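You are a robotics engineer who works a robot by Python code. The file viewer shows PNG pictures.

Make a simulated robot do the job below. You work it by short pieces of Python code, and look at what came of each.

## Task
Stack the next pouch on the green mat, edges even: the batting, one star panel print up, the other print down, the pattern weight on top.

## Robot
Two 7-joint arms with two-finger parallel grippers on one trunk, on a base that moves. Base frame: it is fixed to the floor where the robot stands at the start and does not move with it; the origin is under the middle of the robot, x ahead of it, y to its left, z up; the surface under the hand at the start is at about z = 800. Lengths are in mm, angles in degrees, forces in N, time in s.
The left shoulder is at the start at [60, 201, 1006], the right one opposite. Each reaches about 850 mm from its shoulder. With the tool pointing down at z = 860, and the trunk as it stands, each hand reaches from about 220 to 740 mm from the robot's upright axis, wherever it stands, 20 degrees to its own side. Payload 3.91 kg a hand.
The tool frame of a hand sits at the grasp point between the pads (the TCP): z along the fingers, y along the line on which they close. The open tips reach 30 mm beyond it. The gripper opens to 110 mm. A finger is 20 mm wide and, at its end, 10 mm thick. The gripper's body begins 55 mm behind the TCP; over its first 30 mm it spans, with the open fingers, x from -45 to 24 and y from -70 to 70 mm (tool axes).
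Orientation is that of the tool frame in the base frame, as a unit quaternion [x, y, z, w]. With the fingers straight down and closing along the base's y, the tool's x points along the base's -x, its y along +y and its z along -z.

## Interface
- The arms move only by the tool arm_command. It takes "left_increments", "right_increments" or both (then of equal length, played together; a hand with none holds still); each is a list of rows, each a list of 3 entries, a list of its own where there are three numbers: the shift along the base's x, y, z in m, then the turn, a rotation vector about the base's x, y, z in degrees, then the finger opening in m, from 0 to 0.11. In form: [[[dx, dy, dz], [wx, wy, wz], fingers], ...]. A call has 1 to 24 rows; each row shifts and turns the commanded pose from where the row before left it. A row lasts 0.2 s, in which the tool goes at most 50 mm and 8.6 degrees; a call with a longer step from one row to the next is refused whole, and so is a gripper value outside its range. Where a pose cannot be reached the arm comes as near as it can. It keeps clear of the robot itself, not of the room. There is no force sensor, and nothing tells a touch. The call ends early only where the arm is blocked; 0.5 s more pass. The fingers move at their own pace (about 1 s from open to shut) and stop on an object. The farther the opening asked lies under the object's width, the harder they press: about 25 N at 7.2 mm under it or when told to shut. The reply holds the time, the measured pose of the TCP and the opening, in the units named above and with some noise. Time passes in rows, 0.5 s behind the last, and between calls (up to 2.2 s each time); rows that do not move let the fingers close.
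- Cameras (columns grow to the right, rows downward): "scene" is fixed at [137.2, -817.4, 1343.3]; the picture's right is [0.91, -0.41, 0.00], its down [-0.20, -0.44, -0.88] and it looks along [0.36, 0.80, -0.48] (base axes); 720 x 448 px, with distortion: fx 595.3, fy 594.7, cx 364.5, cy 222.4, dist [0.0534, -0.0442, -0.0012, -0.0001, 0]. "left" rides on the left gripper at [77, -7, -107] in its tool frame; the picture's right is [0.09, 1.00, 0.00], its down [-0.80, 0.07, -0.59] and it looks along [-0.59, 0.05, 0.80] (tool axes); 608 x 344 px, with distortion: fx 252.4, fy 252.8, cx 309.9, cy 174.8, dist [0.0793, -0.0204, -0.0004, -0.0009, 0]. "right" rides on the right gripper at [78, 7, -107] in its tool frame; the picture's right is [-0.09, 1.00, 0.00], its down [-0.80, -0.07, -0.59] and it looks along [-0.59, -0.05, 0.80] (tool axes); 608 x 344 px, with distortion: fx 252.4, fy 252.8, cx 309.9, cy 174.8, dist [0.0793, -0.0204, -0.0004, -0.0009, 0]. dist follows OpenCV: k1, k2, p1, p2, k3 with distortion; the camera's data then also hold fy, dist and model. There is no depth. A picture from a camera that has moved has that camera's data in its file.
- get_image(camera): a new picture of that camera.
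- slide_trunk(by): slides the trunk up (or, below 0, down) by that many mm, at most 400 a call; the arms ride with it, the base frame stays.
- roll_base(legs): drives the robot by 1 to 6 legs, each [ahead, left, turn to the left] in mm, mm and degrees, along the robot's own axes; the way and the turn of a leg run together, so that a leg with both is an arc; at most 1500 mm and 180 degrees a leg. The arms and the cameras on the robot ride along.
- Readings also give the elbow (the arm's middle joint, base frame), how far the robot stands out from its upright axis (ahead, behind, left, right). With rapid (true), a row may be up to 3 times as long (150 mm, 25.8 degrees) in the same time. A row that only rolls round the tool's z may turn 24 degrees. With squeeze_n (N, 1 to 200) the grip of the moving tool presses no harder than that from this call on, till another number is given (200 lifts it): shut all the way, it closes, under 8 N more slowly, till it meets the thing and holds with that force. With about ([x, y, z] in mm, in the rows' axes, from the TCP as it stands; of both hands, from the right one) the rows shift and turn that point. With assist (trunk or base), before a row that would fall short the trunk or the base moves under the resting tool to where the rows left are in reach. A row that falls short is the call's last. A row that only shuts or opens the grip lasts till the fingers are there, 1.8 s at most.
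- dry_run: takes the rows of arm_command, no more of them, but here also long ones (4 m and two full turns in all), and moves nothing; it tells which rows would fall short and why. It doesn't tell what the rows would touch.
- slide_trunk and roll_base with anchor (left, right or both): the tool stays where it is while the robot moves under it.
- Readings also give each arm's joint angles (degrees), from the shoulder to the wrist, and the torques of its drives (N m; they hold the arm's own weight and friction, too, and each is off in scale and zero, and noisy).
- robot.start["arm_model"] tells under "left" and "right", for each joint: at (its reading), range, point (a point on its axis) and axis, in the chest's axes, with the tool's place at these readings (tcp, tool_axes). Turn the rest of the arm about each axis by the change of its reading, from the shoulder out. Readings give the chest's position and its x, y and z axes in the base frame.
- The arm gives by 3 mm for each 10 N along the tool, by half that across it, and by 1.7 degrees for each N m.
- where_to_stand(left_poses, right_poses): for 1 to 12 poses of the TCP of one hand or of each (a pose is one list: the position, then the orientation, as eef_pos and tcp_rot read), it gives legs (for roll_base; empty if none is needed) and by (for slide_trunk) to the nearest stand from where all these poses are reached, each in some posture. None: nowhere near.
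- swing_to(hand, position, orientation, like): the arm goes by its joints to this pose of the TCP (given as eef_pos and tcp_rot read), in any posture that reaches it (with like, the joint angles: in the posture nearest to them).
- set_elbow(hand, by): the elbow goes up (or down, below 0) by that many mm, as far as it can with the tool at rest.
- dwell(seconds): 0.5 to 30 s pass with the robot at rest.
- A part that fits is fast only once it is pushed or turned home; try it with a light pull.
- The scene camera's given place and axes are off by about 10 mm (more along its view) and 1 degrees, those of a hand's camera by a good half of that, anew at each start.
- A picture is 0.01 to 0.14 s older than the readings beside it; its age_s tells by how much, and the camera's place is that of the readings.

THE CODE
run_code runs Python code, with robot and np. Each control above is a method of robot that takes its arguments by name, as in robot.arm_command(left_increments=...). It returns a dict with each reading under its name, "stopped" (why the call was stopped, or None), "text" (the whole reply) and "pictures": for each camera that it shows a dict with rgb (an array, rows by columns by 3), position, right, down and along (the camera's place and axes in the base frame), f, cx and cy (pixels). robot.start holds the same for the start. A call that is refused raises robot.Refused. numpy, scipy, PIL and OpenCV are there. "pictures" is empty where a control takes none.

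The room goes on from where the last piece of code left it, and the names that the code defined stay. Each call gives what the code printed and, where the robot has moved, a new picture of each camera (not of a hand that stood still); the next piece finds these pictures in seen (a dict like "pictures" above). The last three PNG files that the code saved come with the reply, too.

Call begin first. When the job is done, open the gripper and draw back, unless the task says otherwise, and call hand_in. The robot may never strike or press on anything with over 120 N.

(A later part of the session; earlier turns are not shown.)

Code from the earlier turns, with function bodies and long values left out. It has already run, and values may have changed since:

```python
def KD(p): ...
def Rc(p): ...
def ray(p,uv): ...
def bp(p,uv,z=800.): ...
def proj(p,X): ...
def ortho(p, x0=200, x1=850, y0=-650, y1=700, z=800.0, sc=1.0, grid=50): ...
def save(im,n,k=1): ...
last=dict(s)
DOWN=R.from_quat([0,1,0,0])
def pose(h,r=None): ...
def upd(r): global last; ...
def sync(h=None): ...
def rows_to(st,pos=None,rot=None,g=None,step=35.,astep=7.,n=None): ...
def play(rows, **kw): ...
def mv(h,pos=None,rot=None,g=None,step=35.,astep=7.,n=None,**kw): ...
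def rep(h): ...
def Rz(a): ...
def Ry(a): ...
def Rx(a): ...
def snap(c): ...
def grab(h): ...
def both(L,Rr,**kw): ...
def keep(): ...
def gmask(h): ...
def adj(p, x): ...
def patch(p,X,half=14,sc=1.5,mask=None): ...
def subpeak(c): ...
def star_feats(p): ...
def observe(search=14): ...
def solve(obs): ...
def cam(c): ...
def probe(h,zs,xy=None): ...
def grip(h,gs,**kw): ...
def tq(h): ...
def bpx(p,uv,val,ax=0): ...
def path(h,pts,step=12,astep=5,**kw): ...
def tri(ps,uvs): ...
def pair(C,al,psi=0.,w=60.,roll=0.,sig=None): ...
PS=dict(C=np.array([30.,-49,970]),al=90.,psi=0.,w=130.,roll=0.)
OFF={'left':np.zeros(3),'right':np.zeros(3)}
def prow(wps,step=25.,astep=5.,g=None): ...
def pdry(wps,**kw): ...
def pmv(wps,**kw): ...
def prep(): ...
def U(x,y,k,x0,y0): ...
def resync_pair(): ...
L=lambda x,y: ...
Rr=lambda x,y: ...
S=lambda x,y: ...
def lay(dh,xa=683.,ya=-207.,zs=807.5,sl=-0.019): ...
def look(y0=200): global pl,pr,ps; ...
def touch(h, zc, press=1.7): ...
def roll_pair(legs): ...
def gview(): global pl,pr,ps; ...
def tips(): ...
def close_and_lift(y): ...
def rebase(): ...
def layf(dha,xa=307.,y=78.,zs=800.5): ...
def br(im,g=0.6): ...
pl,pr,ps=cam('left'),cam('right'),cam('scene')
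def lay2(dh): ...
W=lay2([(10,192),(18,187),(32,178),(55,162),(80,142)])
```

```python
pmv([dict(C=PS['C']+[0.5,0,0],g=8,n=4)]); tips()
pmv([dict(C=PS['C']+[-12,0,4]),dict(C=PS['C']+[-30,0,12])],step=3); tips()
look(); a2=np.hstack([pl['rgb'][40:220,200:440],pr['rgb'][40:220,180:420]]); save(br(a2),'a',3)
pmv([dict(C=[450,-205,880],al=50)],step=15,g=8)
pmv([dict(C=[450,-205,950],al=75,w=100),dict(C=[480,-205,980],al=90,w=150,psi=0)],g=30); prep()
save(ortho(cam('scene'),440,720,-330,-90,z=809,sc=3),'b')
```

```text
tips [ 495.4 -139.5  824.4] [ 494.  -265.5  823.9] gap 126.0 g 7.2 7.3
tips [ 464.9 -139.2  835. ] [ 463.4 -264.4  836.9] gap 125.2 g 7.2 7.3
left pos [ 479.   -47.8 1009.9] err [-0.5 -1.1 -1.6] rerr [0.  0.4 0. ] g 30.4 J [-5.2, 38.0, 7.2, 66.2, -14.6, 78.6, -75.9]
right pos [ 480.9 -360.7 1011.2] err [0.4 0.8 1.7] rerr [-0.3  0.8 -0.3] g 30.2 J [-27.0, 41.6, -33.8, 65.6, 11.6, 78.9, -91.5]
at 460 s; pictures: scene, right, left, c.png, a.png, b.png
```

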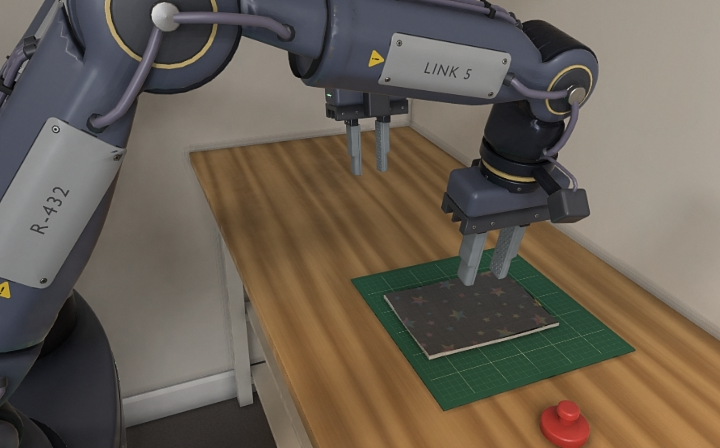

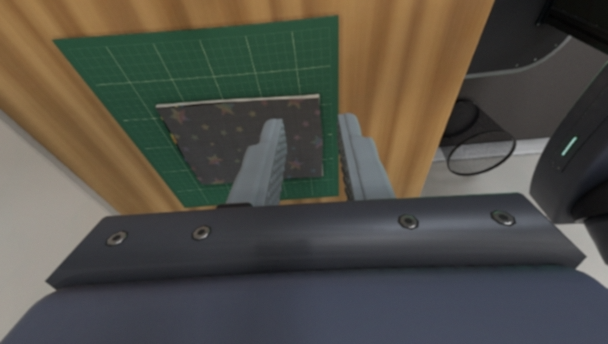

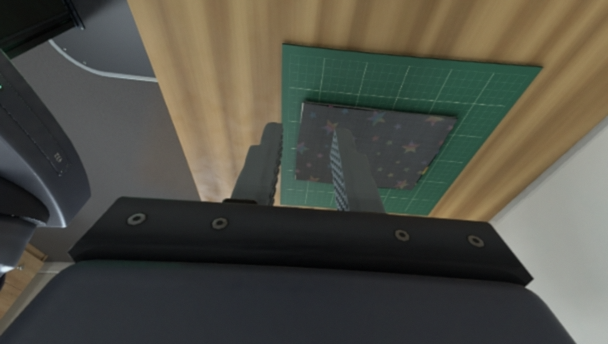

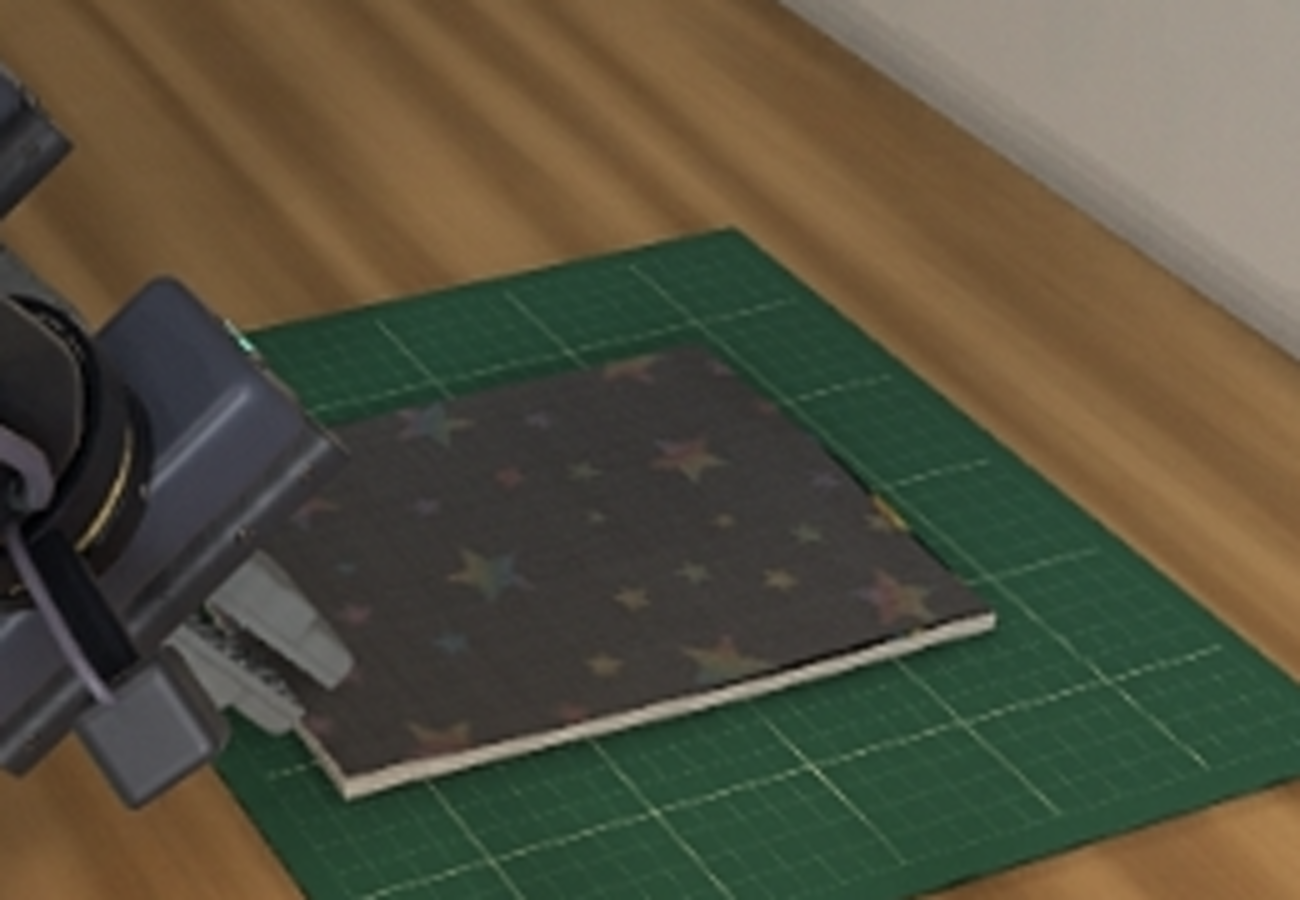

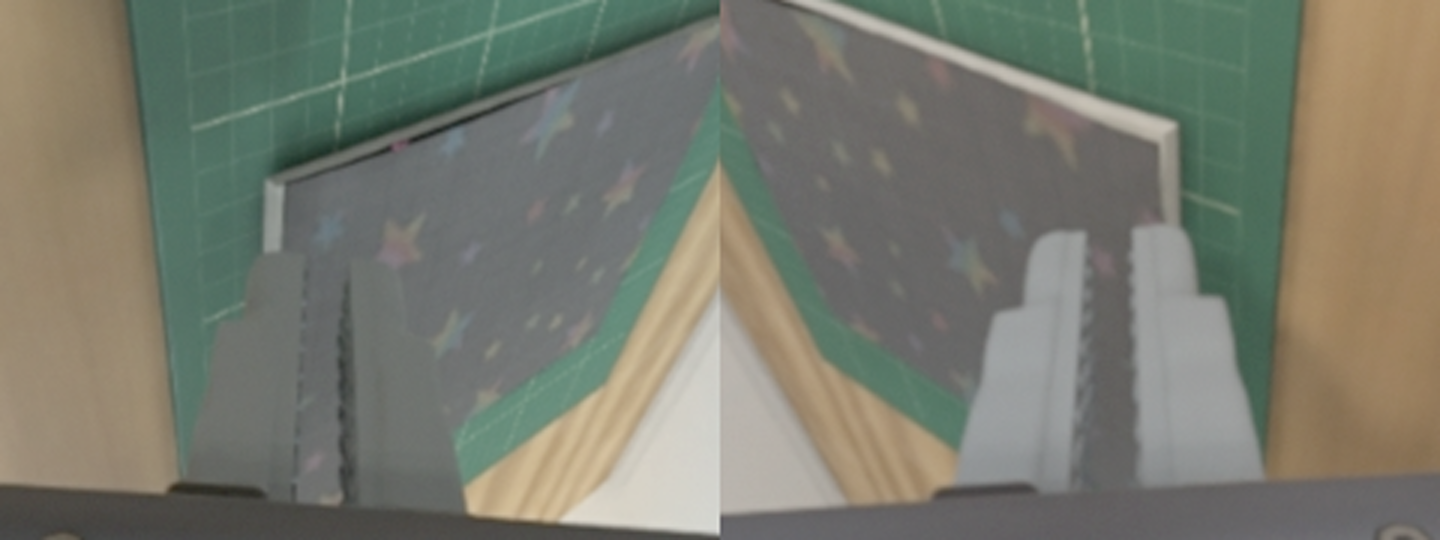

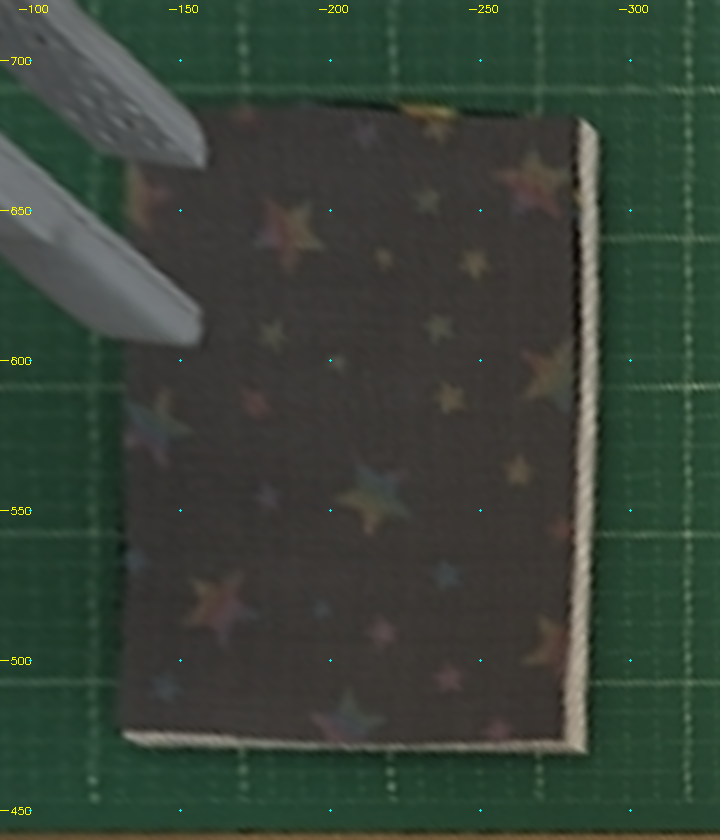

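```python
both(([330,60,1020],DOWN,110),([560,-440,930],DOWN,50)); rep('right')
pw=cam('right')
save(ortho(pw,500,620,-500,-380,z=836,sc=5,grid=10),'a')
```

```text
right pos [ 559.1 -437.5  931.1] err [-0.9  2.5  1.1] rerr [ 0.3  0.5 -0.1] g 50.1 J [-18.9, 62.4, -52.4, 46.0, 25.5, 81.2, -13.4]
at 463 s; pictures: scene, right, left, a.png
```

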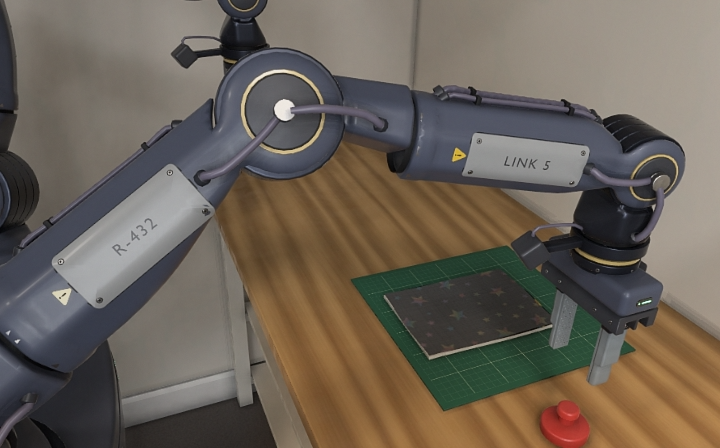

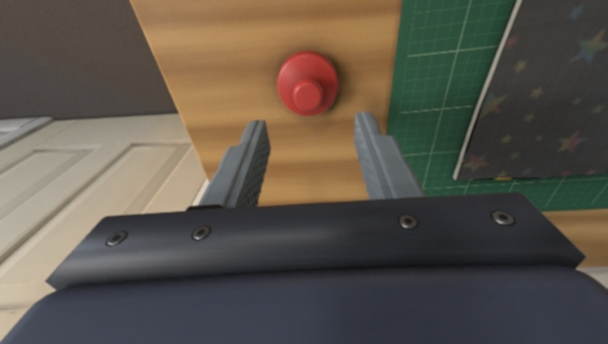

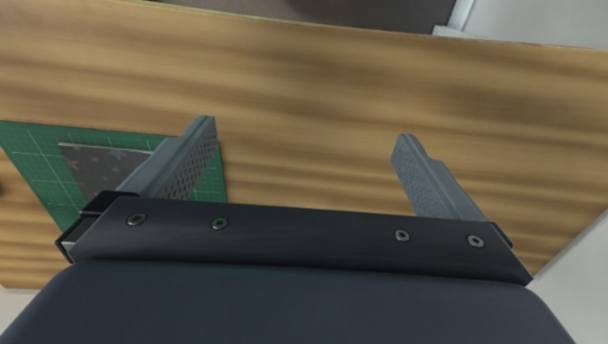

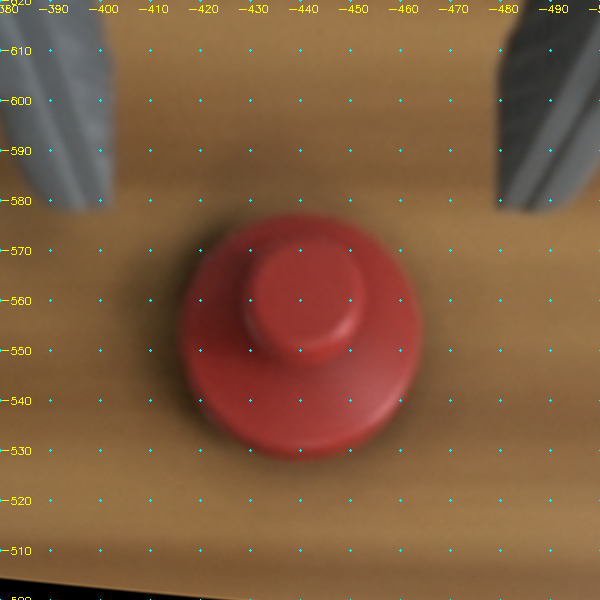

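```python
QW=Ry(-0.5)*Rx(-0.3)*DOWN
mv('right',[561.5,-443,880],QW,step=15)
mv('right',[561.5,-443,848],step=8); rep('right'); zg=pose('right')[0][2]
grip('right',[30,14,14]); tq('right')
mv('right',[561.5,-443,900],step=10); tq('right')
assert 20<last['right_grip_width']<27
mv('right',[580,-208,900],step=20)
mv('right',[580,-208,868],step=8); rep('right'); print(zg)
save(cam('scene')['rgb'][200:380,360:620],'c',5)
```

```text
right pos [ 558.4 -442.5  850. ] err [-3.1  0.5  2. ] rerr [0.5 0.4 0. ] g 50.1 J [-16.6, 67.3, -49.4, 51.2, 26.4, 70.5, -15.1]
right [561.7, -440.3, 850.3] [-6.74, -17.32, -2.34, -4.5, -0.32, 0.31, -0.13] 23.3
right [561.1, -440.8, 902.2] [-7.86, -18.87, -2.46, -7.34, -0.06, 0.12, -0.03] 23.3
right pos [ 579.7 -206.7  868.6] err [-0.3  1.3  0.6] rerr [0.2 0.  0. ] g 23.3 J [-27.4, 82.0, -45.7, 23.8, 25.9, 84.7, 12.9]
850.0
at 474 s; pictures: scene, right, c.png
```

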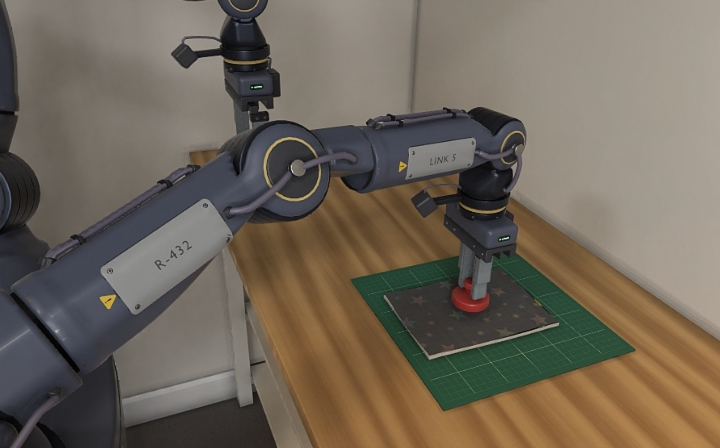

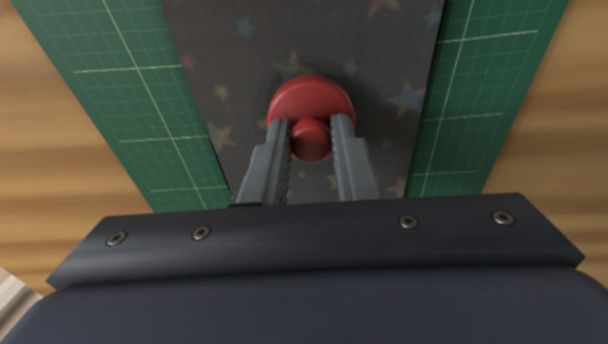

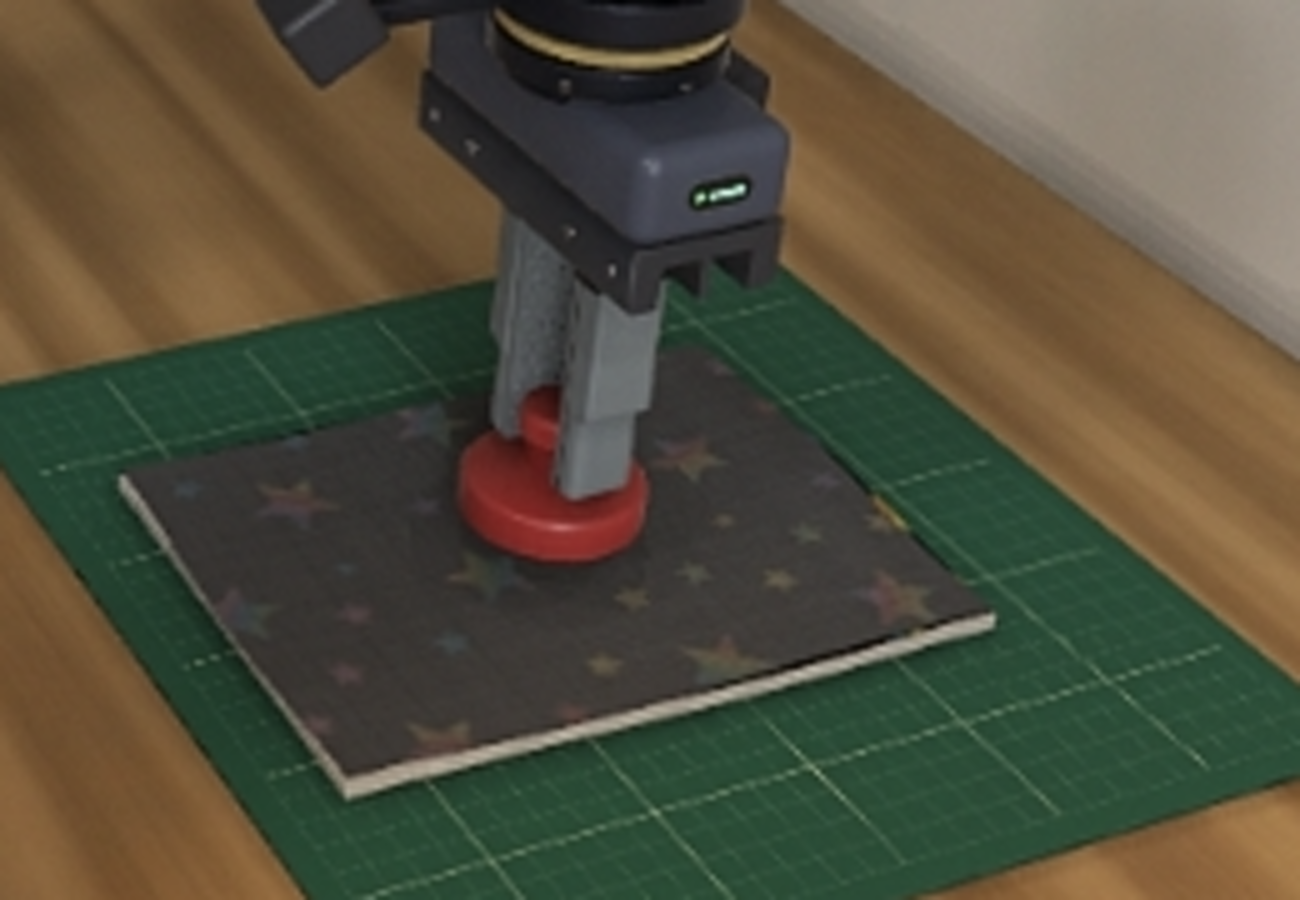

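```python
probe('right',[863,860.5,859.3,858.2,857.3])
```

```text
863 [-0.3  1.9  0.7] [0.2 0.  0. ] [-8.62, -22.6, -1.62, -7.45, -0.1, 0.12, -0.09] 23.3
860.5 [-1.8  1.4  1.9] [0.2 0.  0. ] [-7.88, -21.83, -1.49, -7.44, -0.05, -0.04, -0.04] 23.3
859.3 [-1.3  2.5  3.2] [0.2 0.  0. ] [-8.23, -22.26, -1.44, -7.18, -0.07, 0.01, -0.09] 23.3
858.2 [-2.7  2.5  1.1] [0.2 0.  0. ] [-7.76, -22.21, -1.58, -7.32, -0.11, 0.07, -0.1] 23.3
857.3 [-1.2  1.   1.3] [0.2 0.  0. ] [-7.94, -21.95, -1.23, -7.39, -0.02, 0.08, -0.17] 23.3
at 476 s; pictures: scene, right
```

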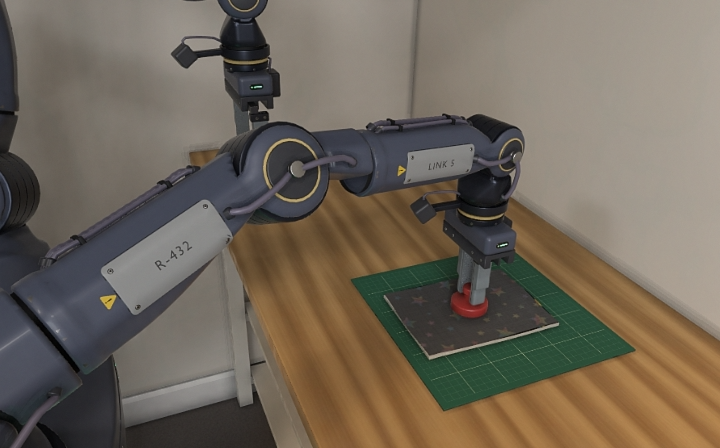

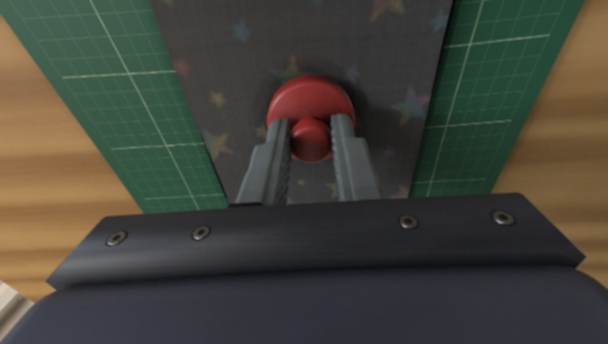

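```python
probe('right',[856.5,855.8])
grip('right',[28,40,55]); tq('right')
mv('right',[575,-208,915],step=10)
mv('right',[500,-206,1000],Ry(8)*DOWN,110,step=20); rep('right')
pr=cam('right'); save(br(ortho(pr,440,720,-330,-90,z=808.5,sc=3.5),0.8),'a')
save(cam('scene')['rgb'][220:400,340:640],'c',4)
```

```text
856.5 [-1.1  1.5  1.7] [0.2 0.  0. ] [-8.01, -21.34, -1.61, -7.1, -0.1, 0.13, -0.05] 23.3
855.8 [-1.9  1.   1.9] [0.2 0.  0. ] [-7.46, -20.4, -1.4, -6.4, -0.03, 0.1, -0.05] 23.3
right [579.2, -208.2, 857.6] [-7.99, -20.87, -1.44, -5.93, -0.08, -0.04, -0.12] 55.2
right pos [ 497.7 -204.8 1001.2] err [-2.3  1.2  1.2] rerr [ 0.1  0.1 -0.5] g 110.3 J [-38.2, 67.3, -50.0, 36.1, 27.2, 99.7, 12.2]
at 482 s; pictures: scene, right, a.png, c.png
```

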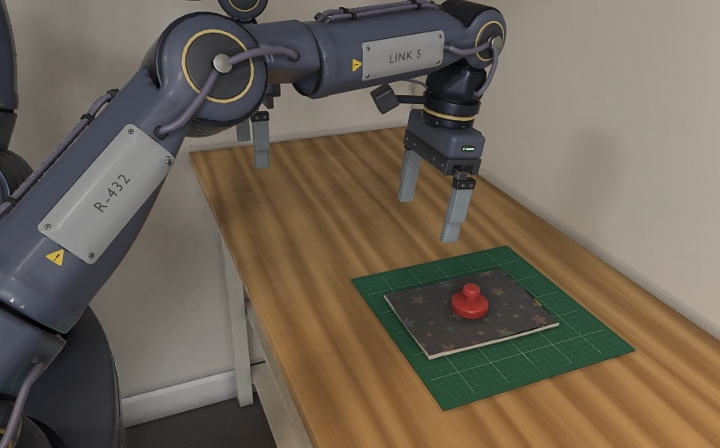

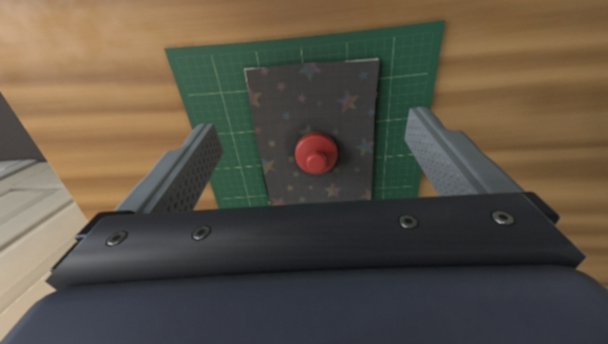

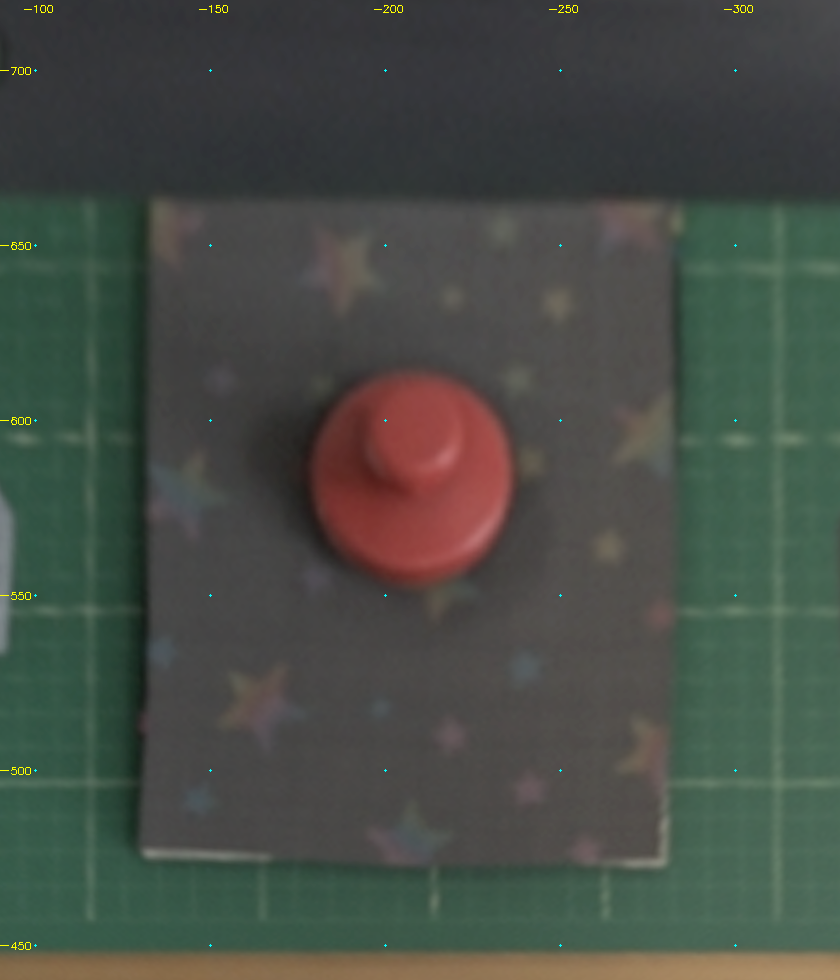

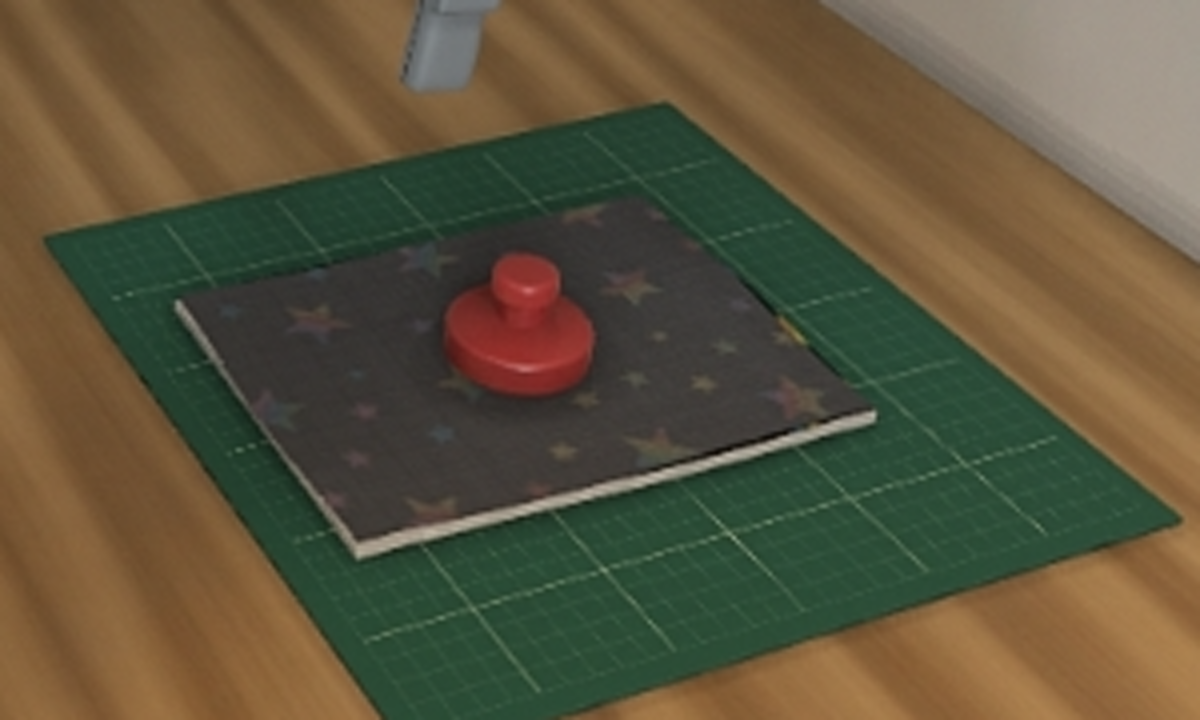

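```python
mv('right',[560,-206,980],Ry(5)*DOWN,step=20); rep('right')
save(br(ortho(cam('right'),440,720,-330,-90,z=808.5,sc=3.5),0.8),'a')
both(([270,30,1080],DOWN,110),([270,-450,1080],DOWN,110)); upd(robot.dwell(seconds=4)); prep()
save(cam('scene')['rgb'][220:420,340:650],'c',4)
```

```text
right pos [ 546.7 -203.5  985.9] err [-13.3   2.5   5.9] rerr [ 0.2  0.6 -0.2] g 110.3 J [-23.8, 79.6, -45.2, 2.6, 27.8, 110.5, 19.1]
left pos [ 270.2   28.3 1078.7] err [ 0.2 -1.7 -1.3] rerr [-0.1  0.2 -0.2] g 109.8 J [-20.0, -0.2, -7.3, 102.4, -19.5, 82.9, 15.6]
right pos [ 257.4 -448.4 1084.8] err [-12.6   1.6   4.8] rerr [ 0.5  0.6 -0.2] g 110.3 J [-105.9, 14.9, -108.5, 103.4, -5.6, 81.1, -1.8]
at 491 s; pictures: scene, right, left, a.png, c.png
```

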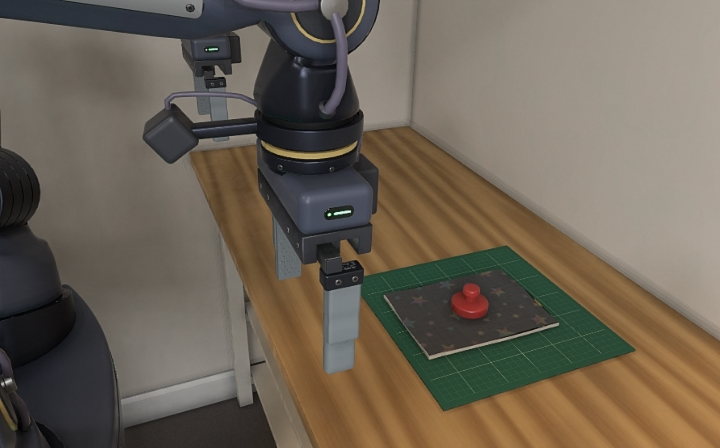

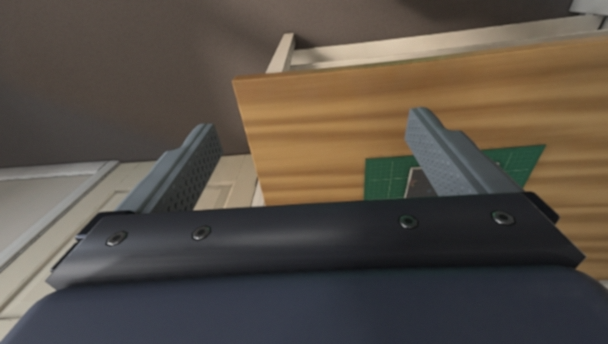

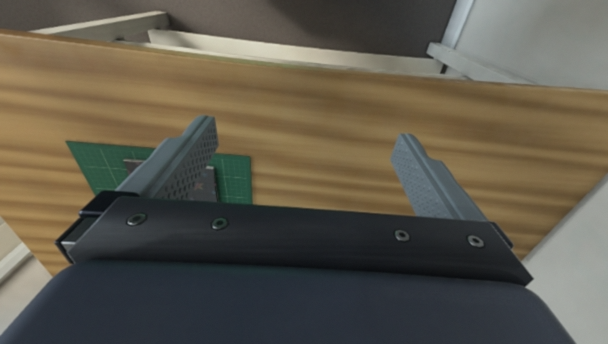

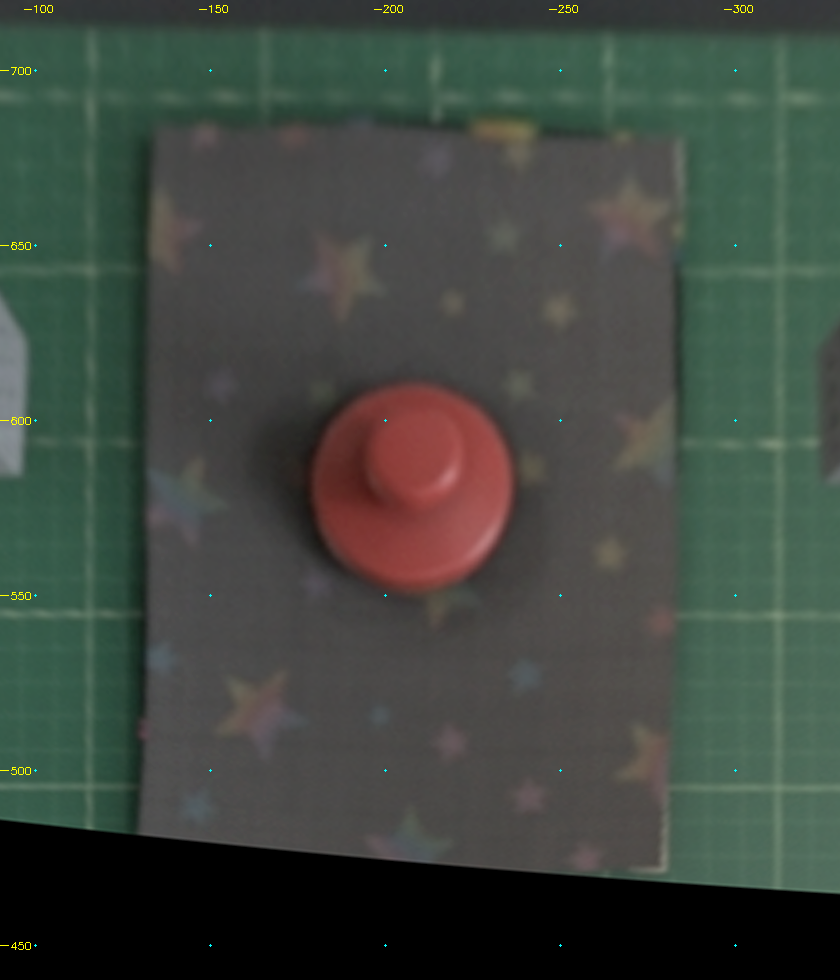

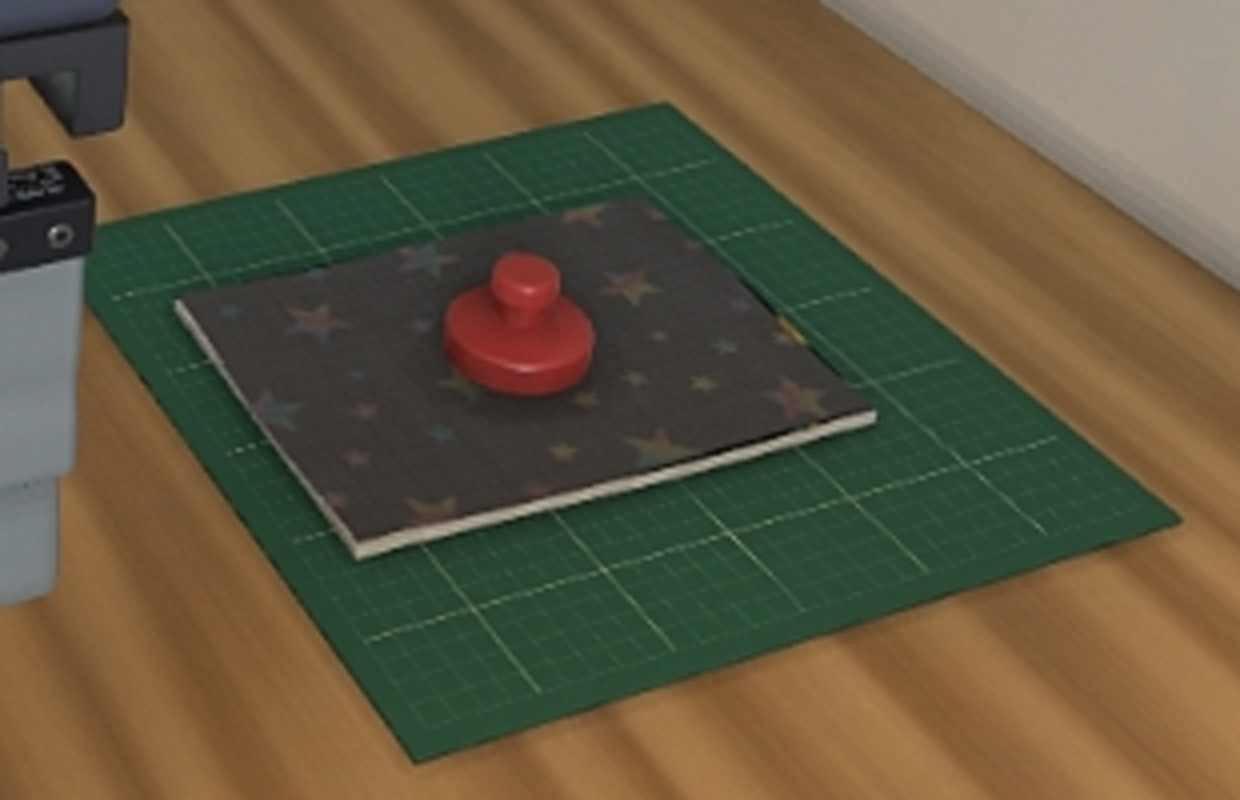

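Request:
hand_in()

```text
Handed in.
```

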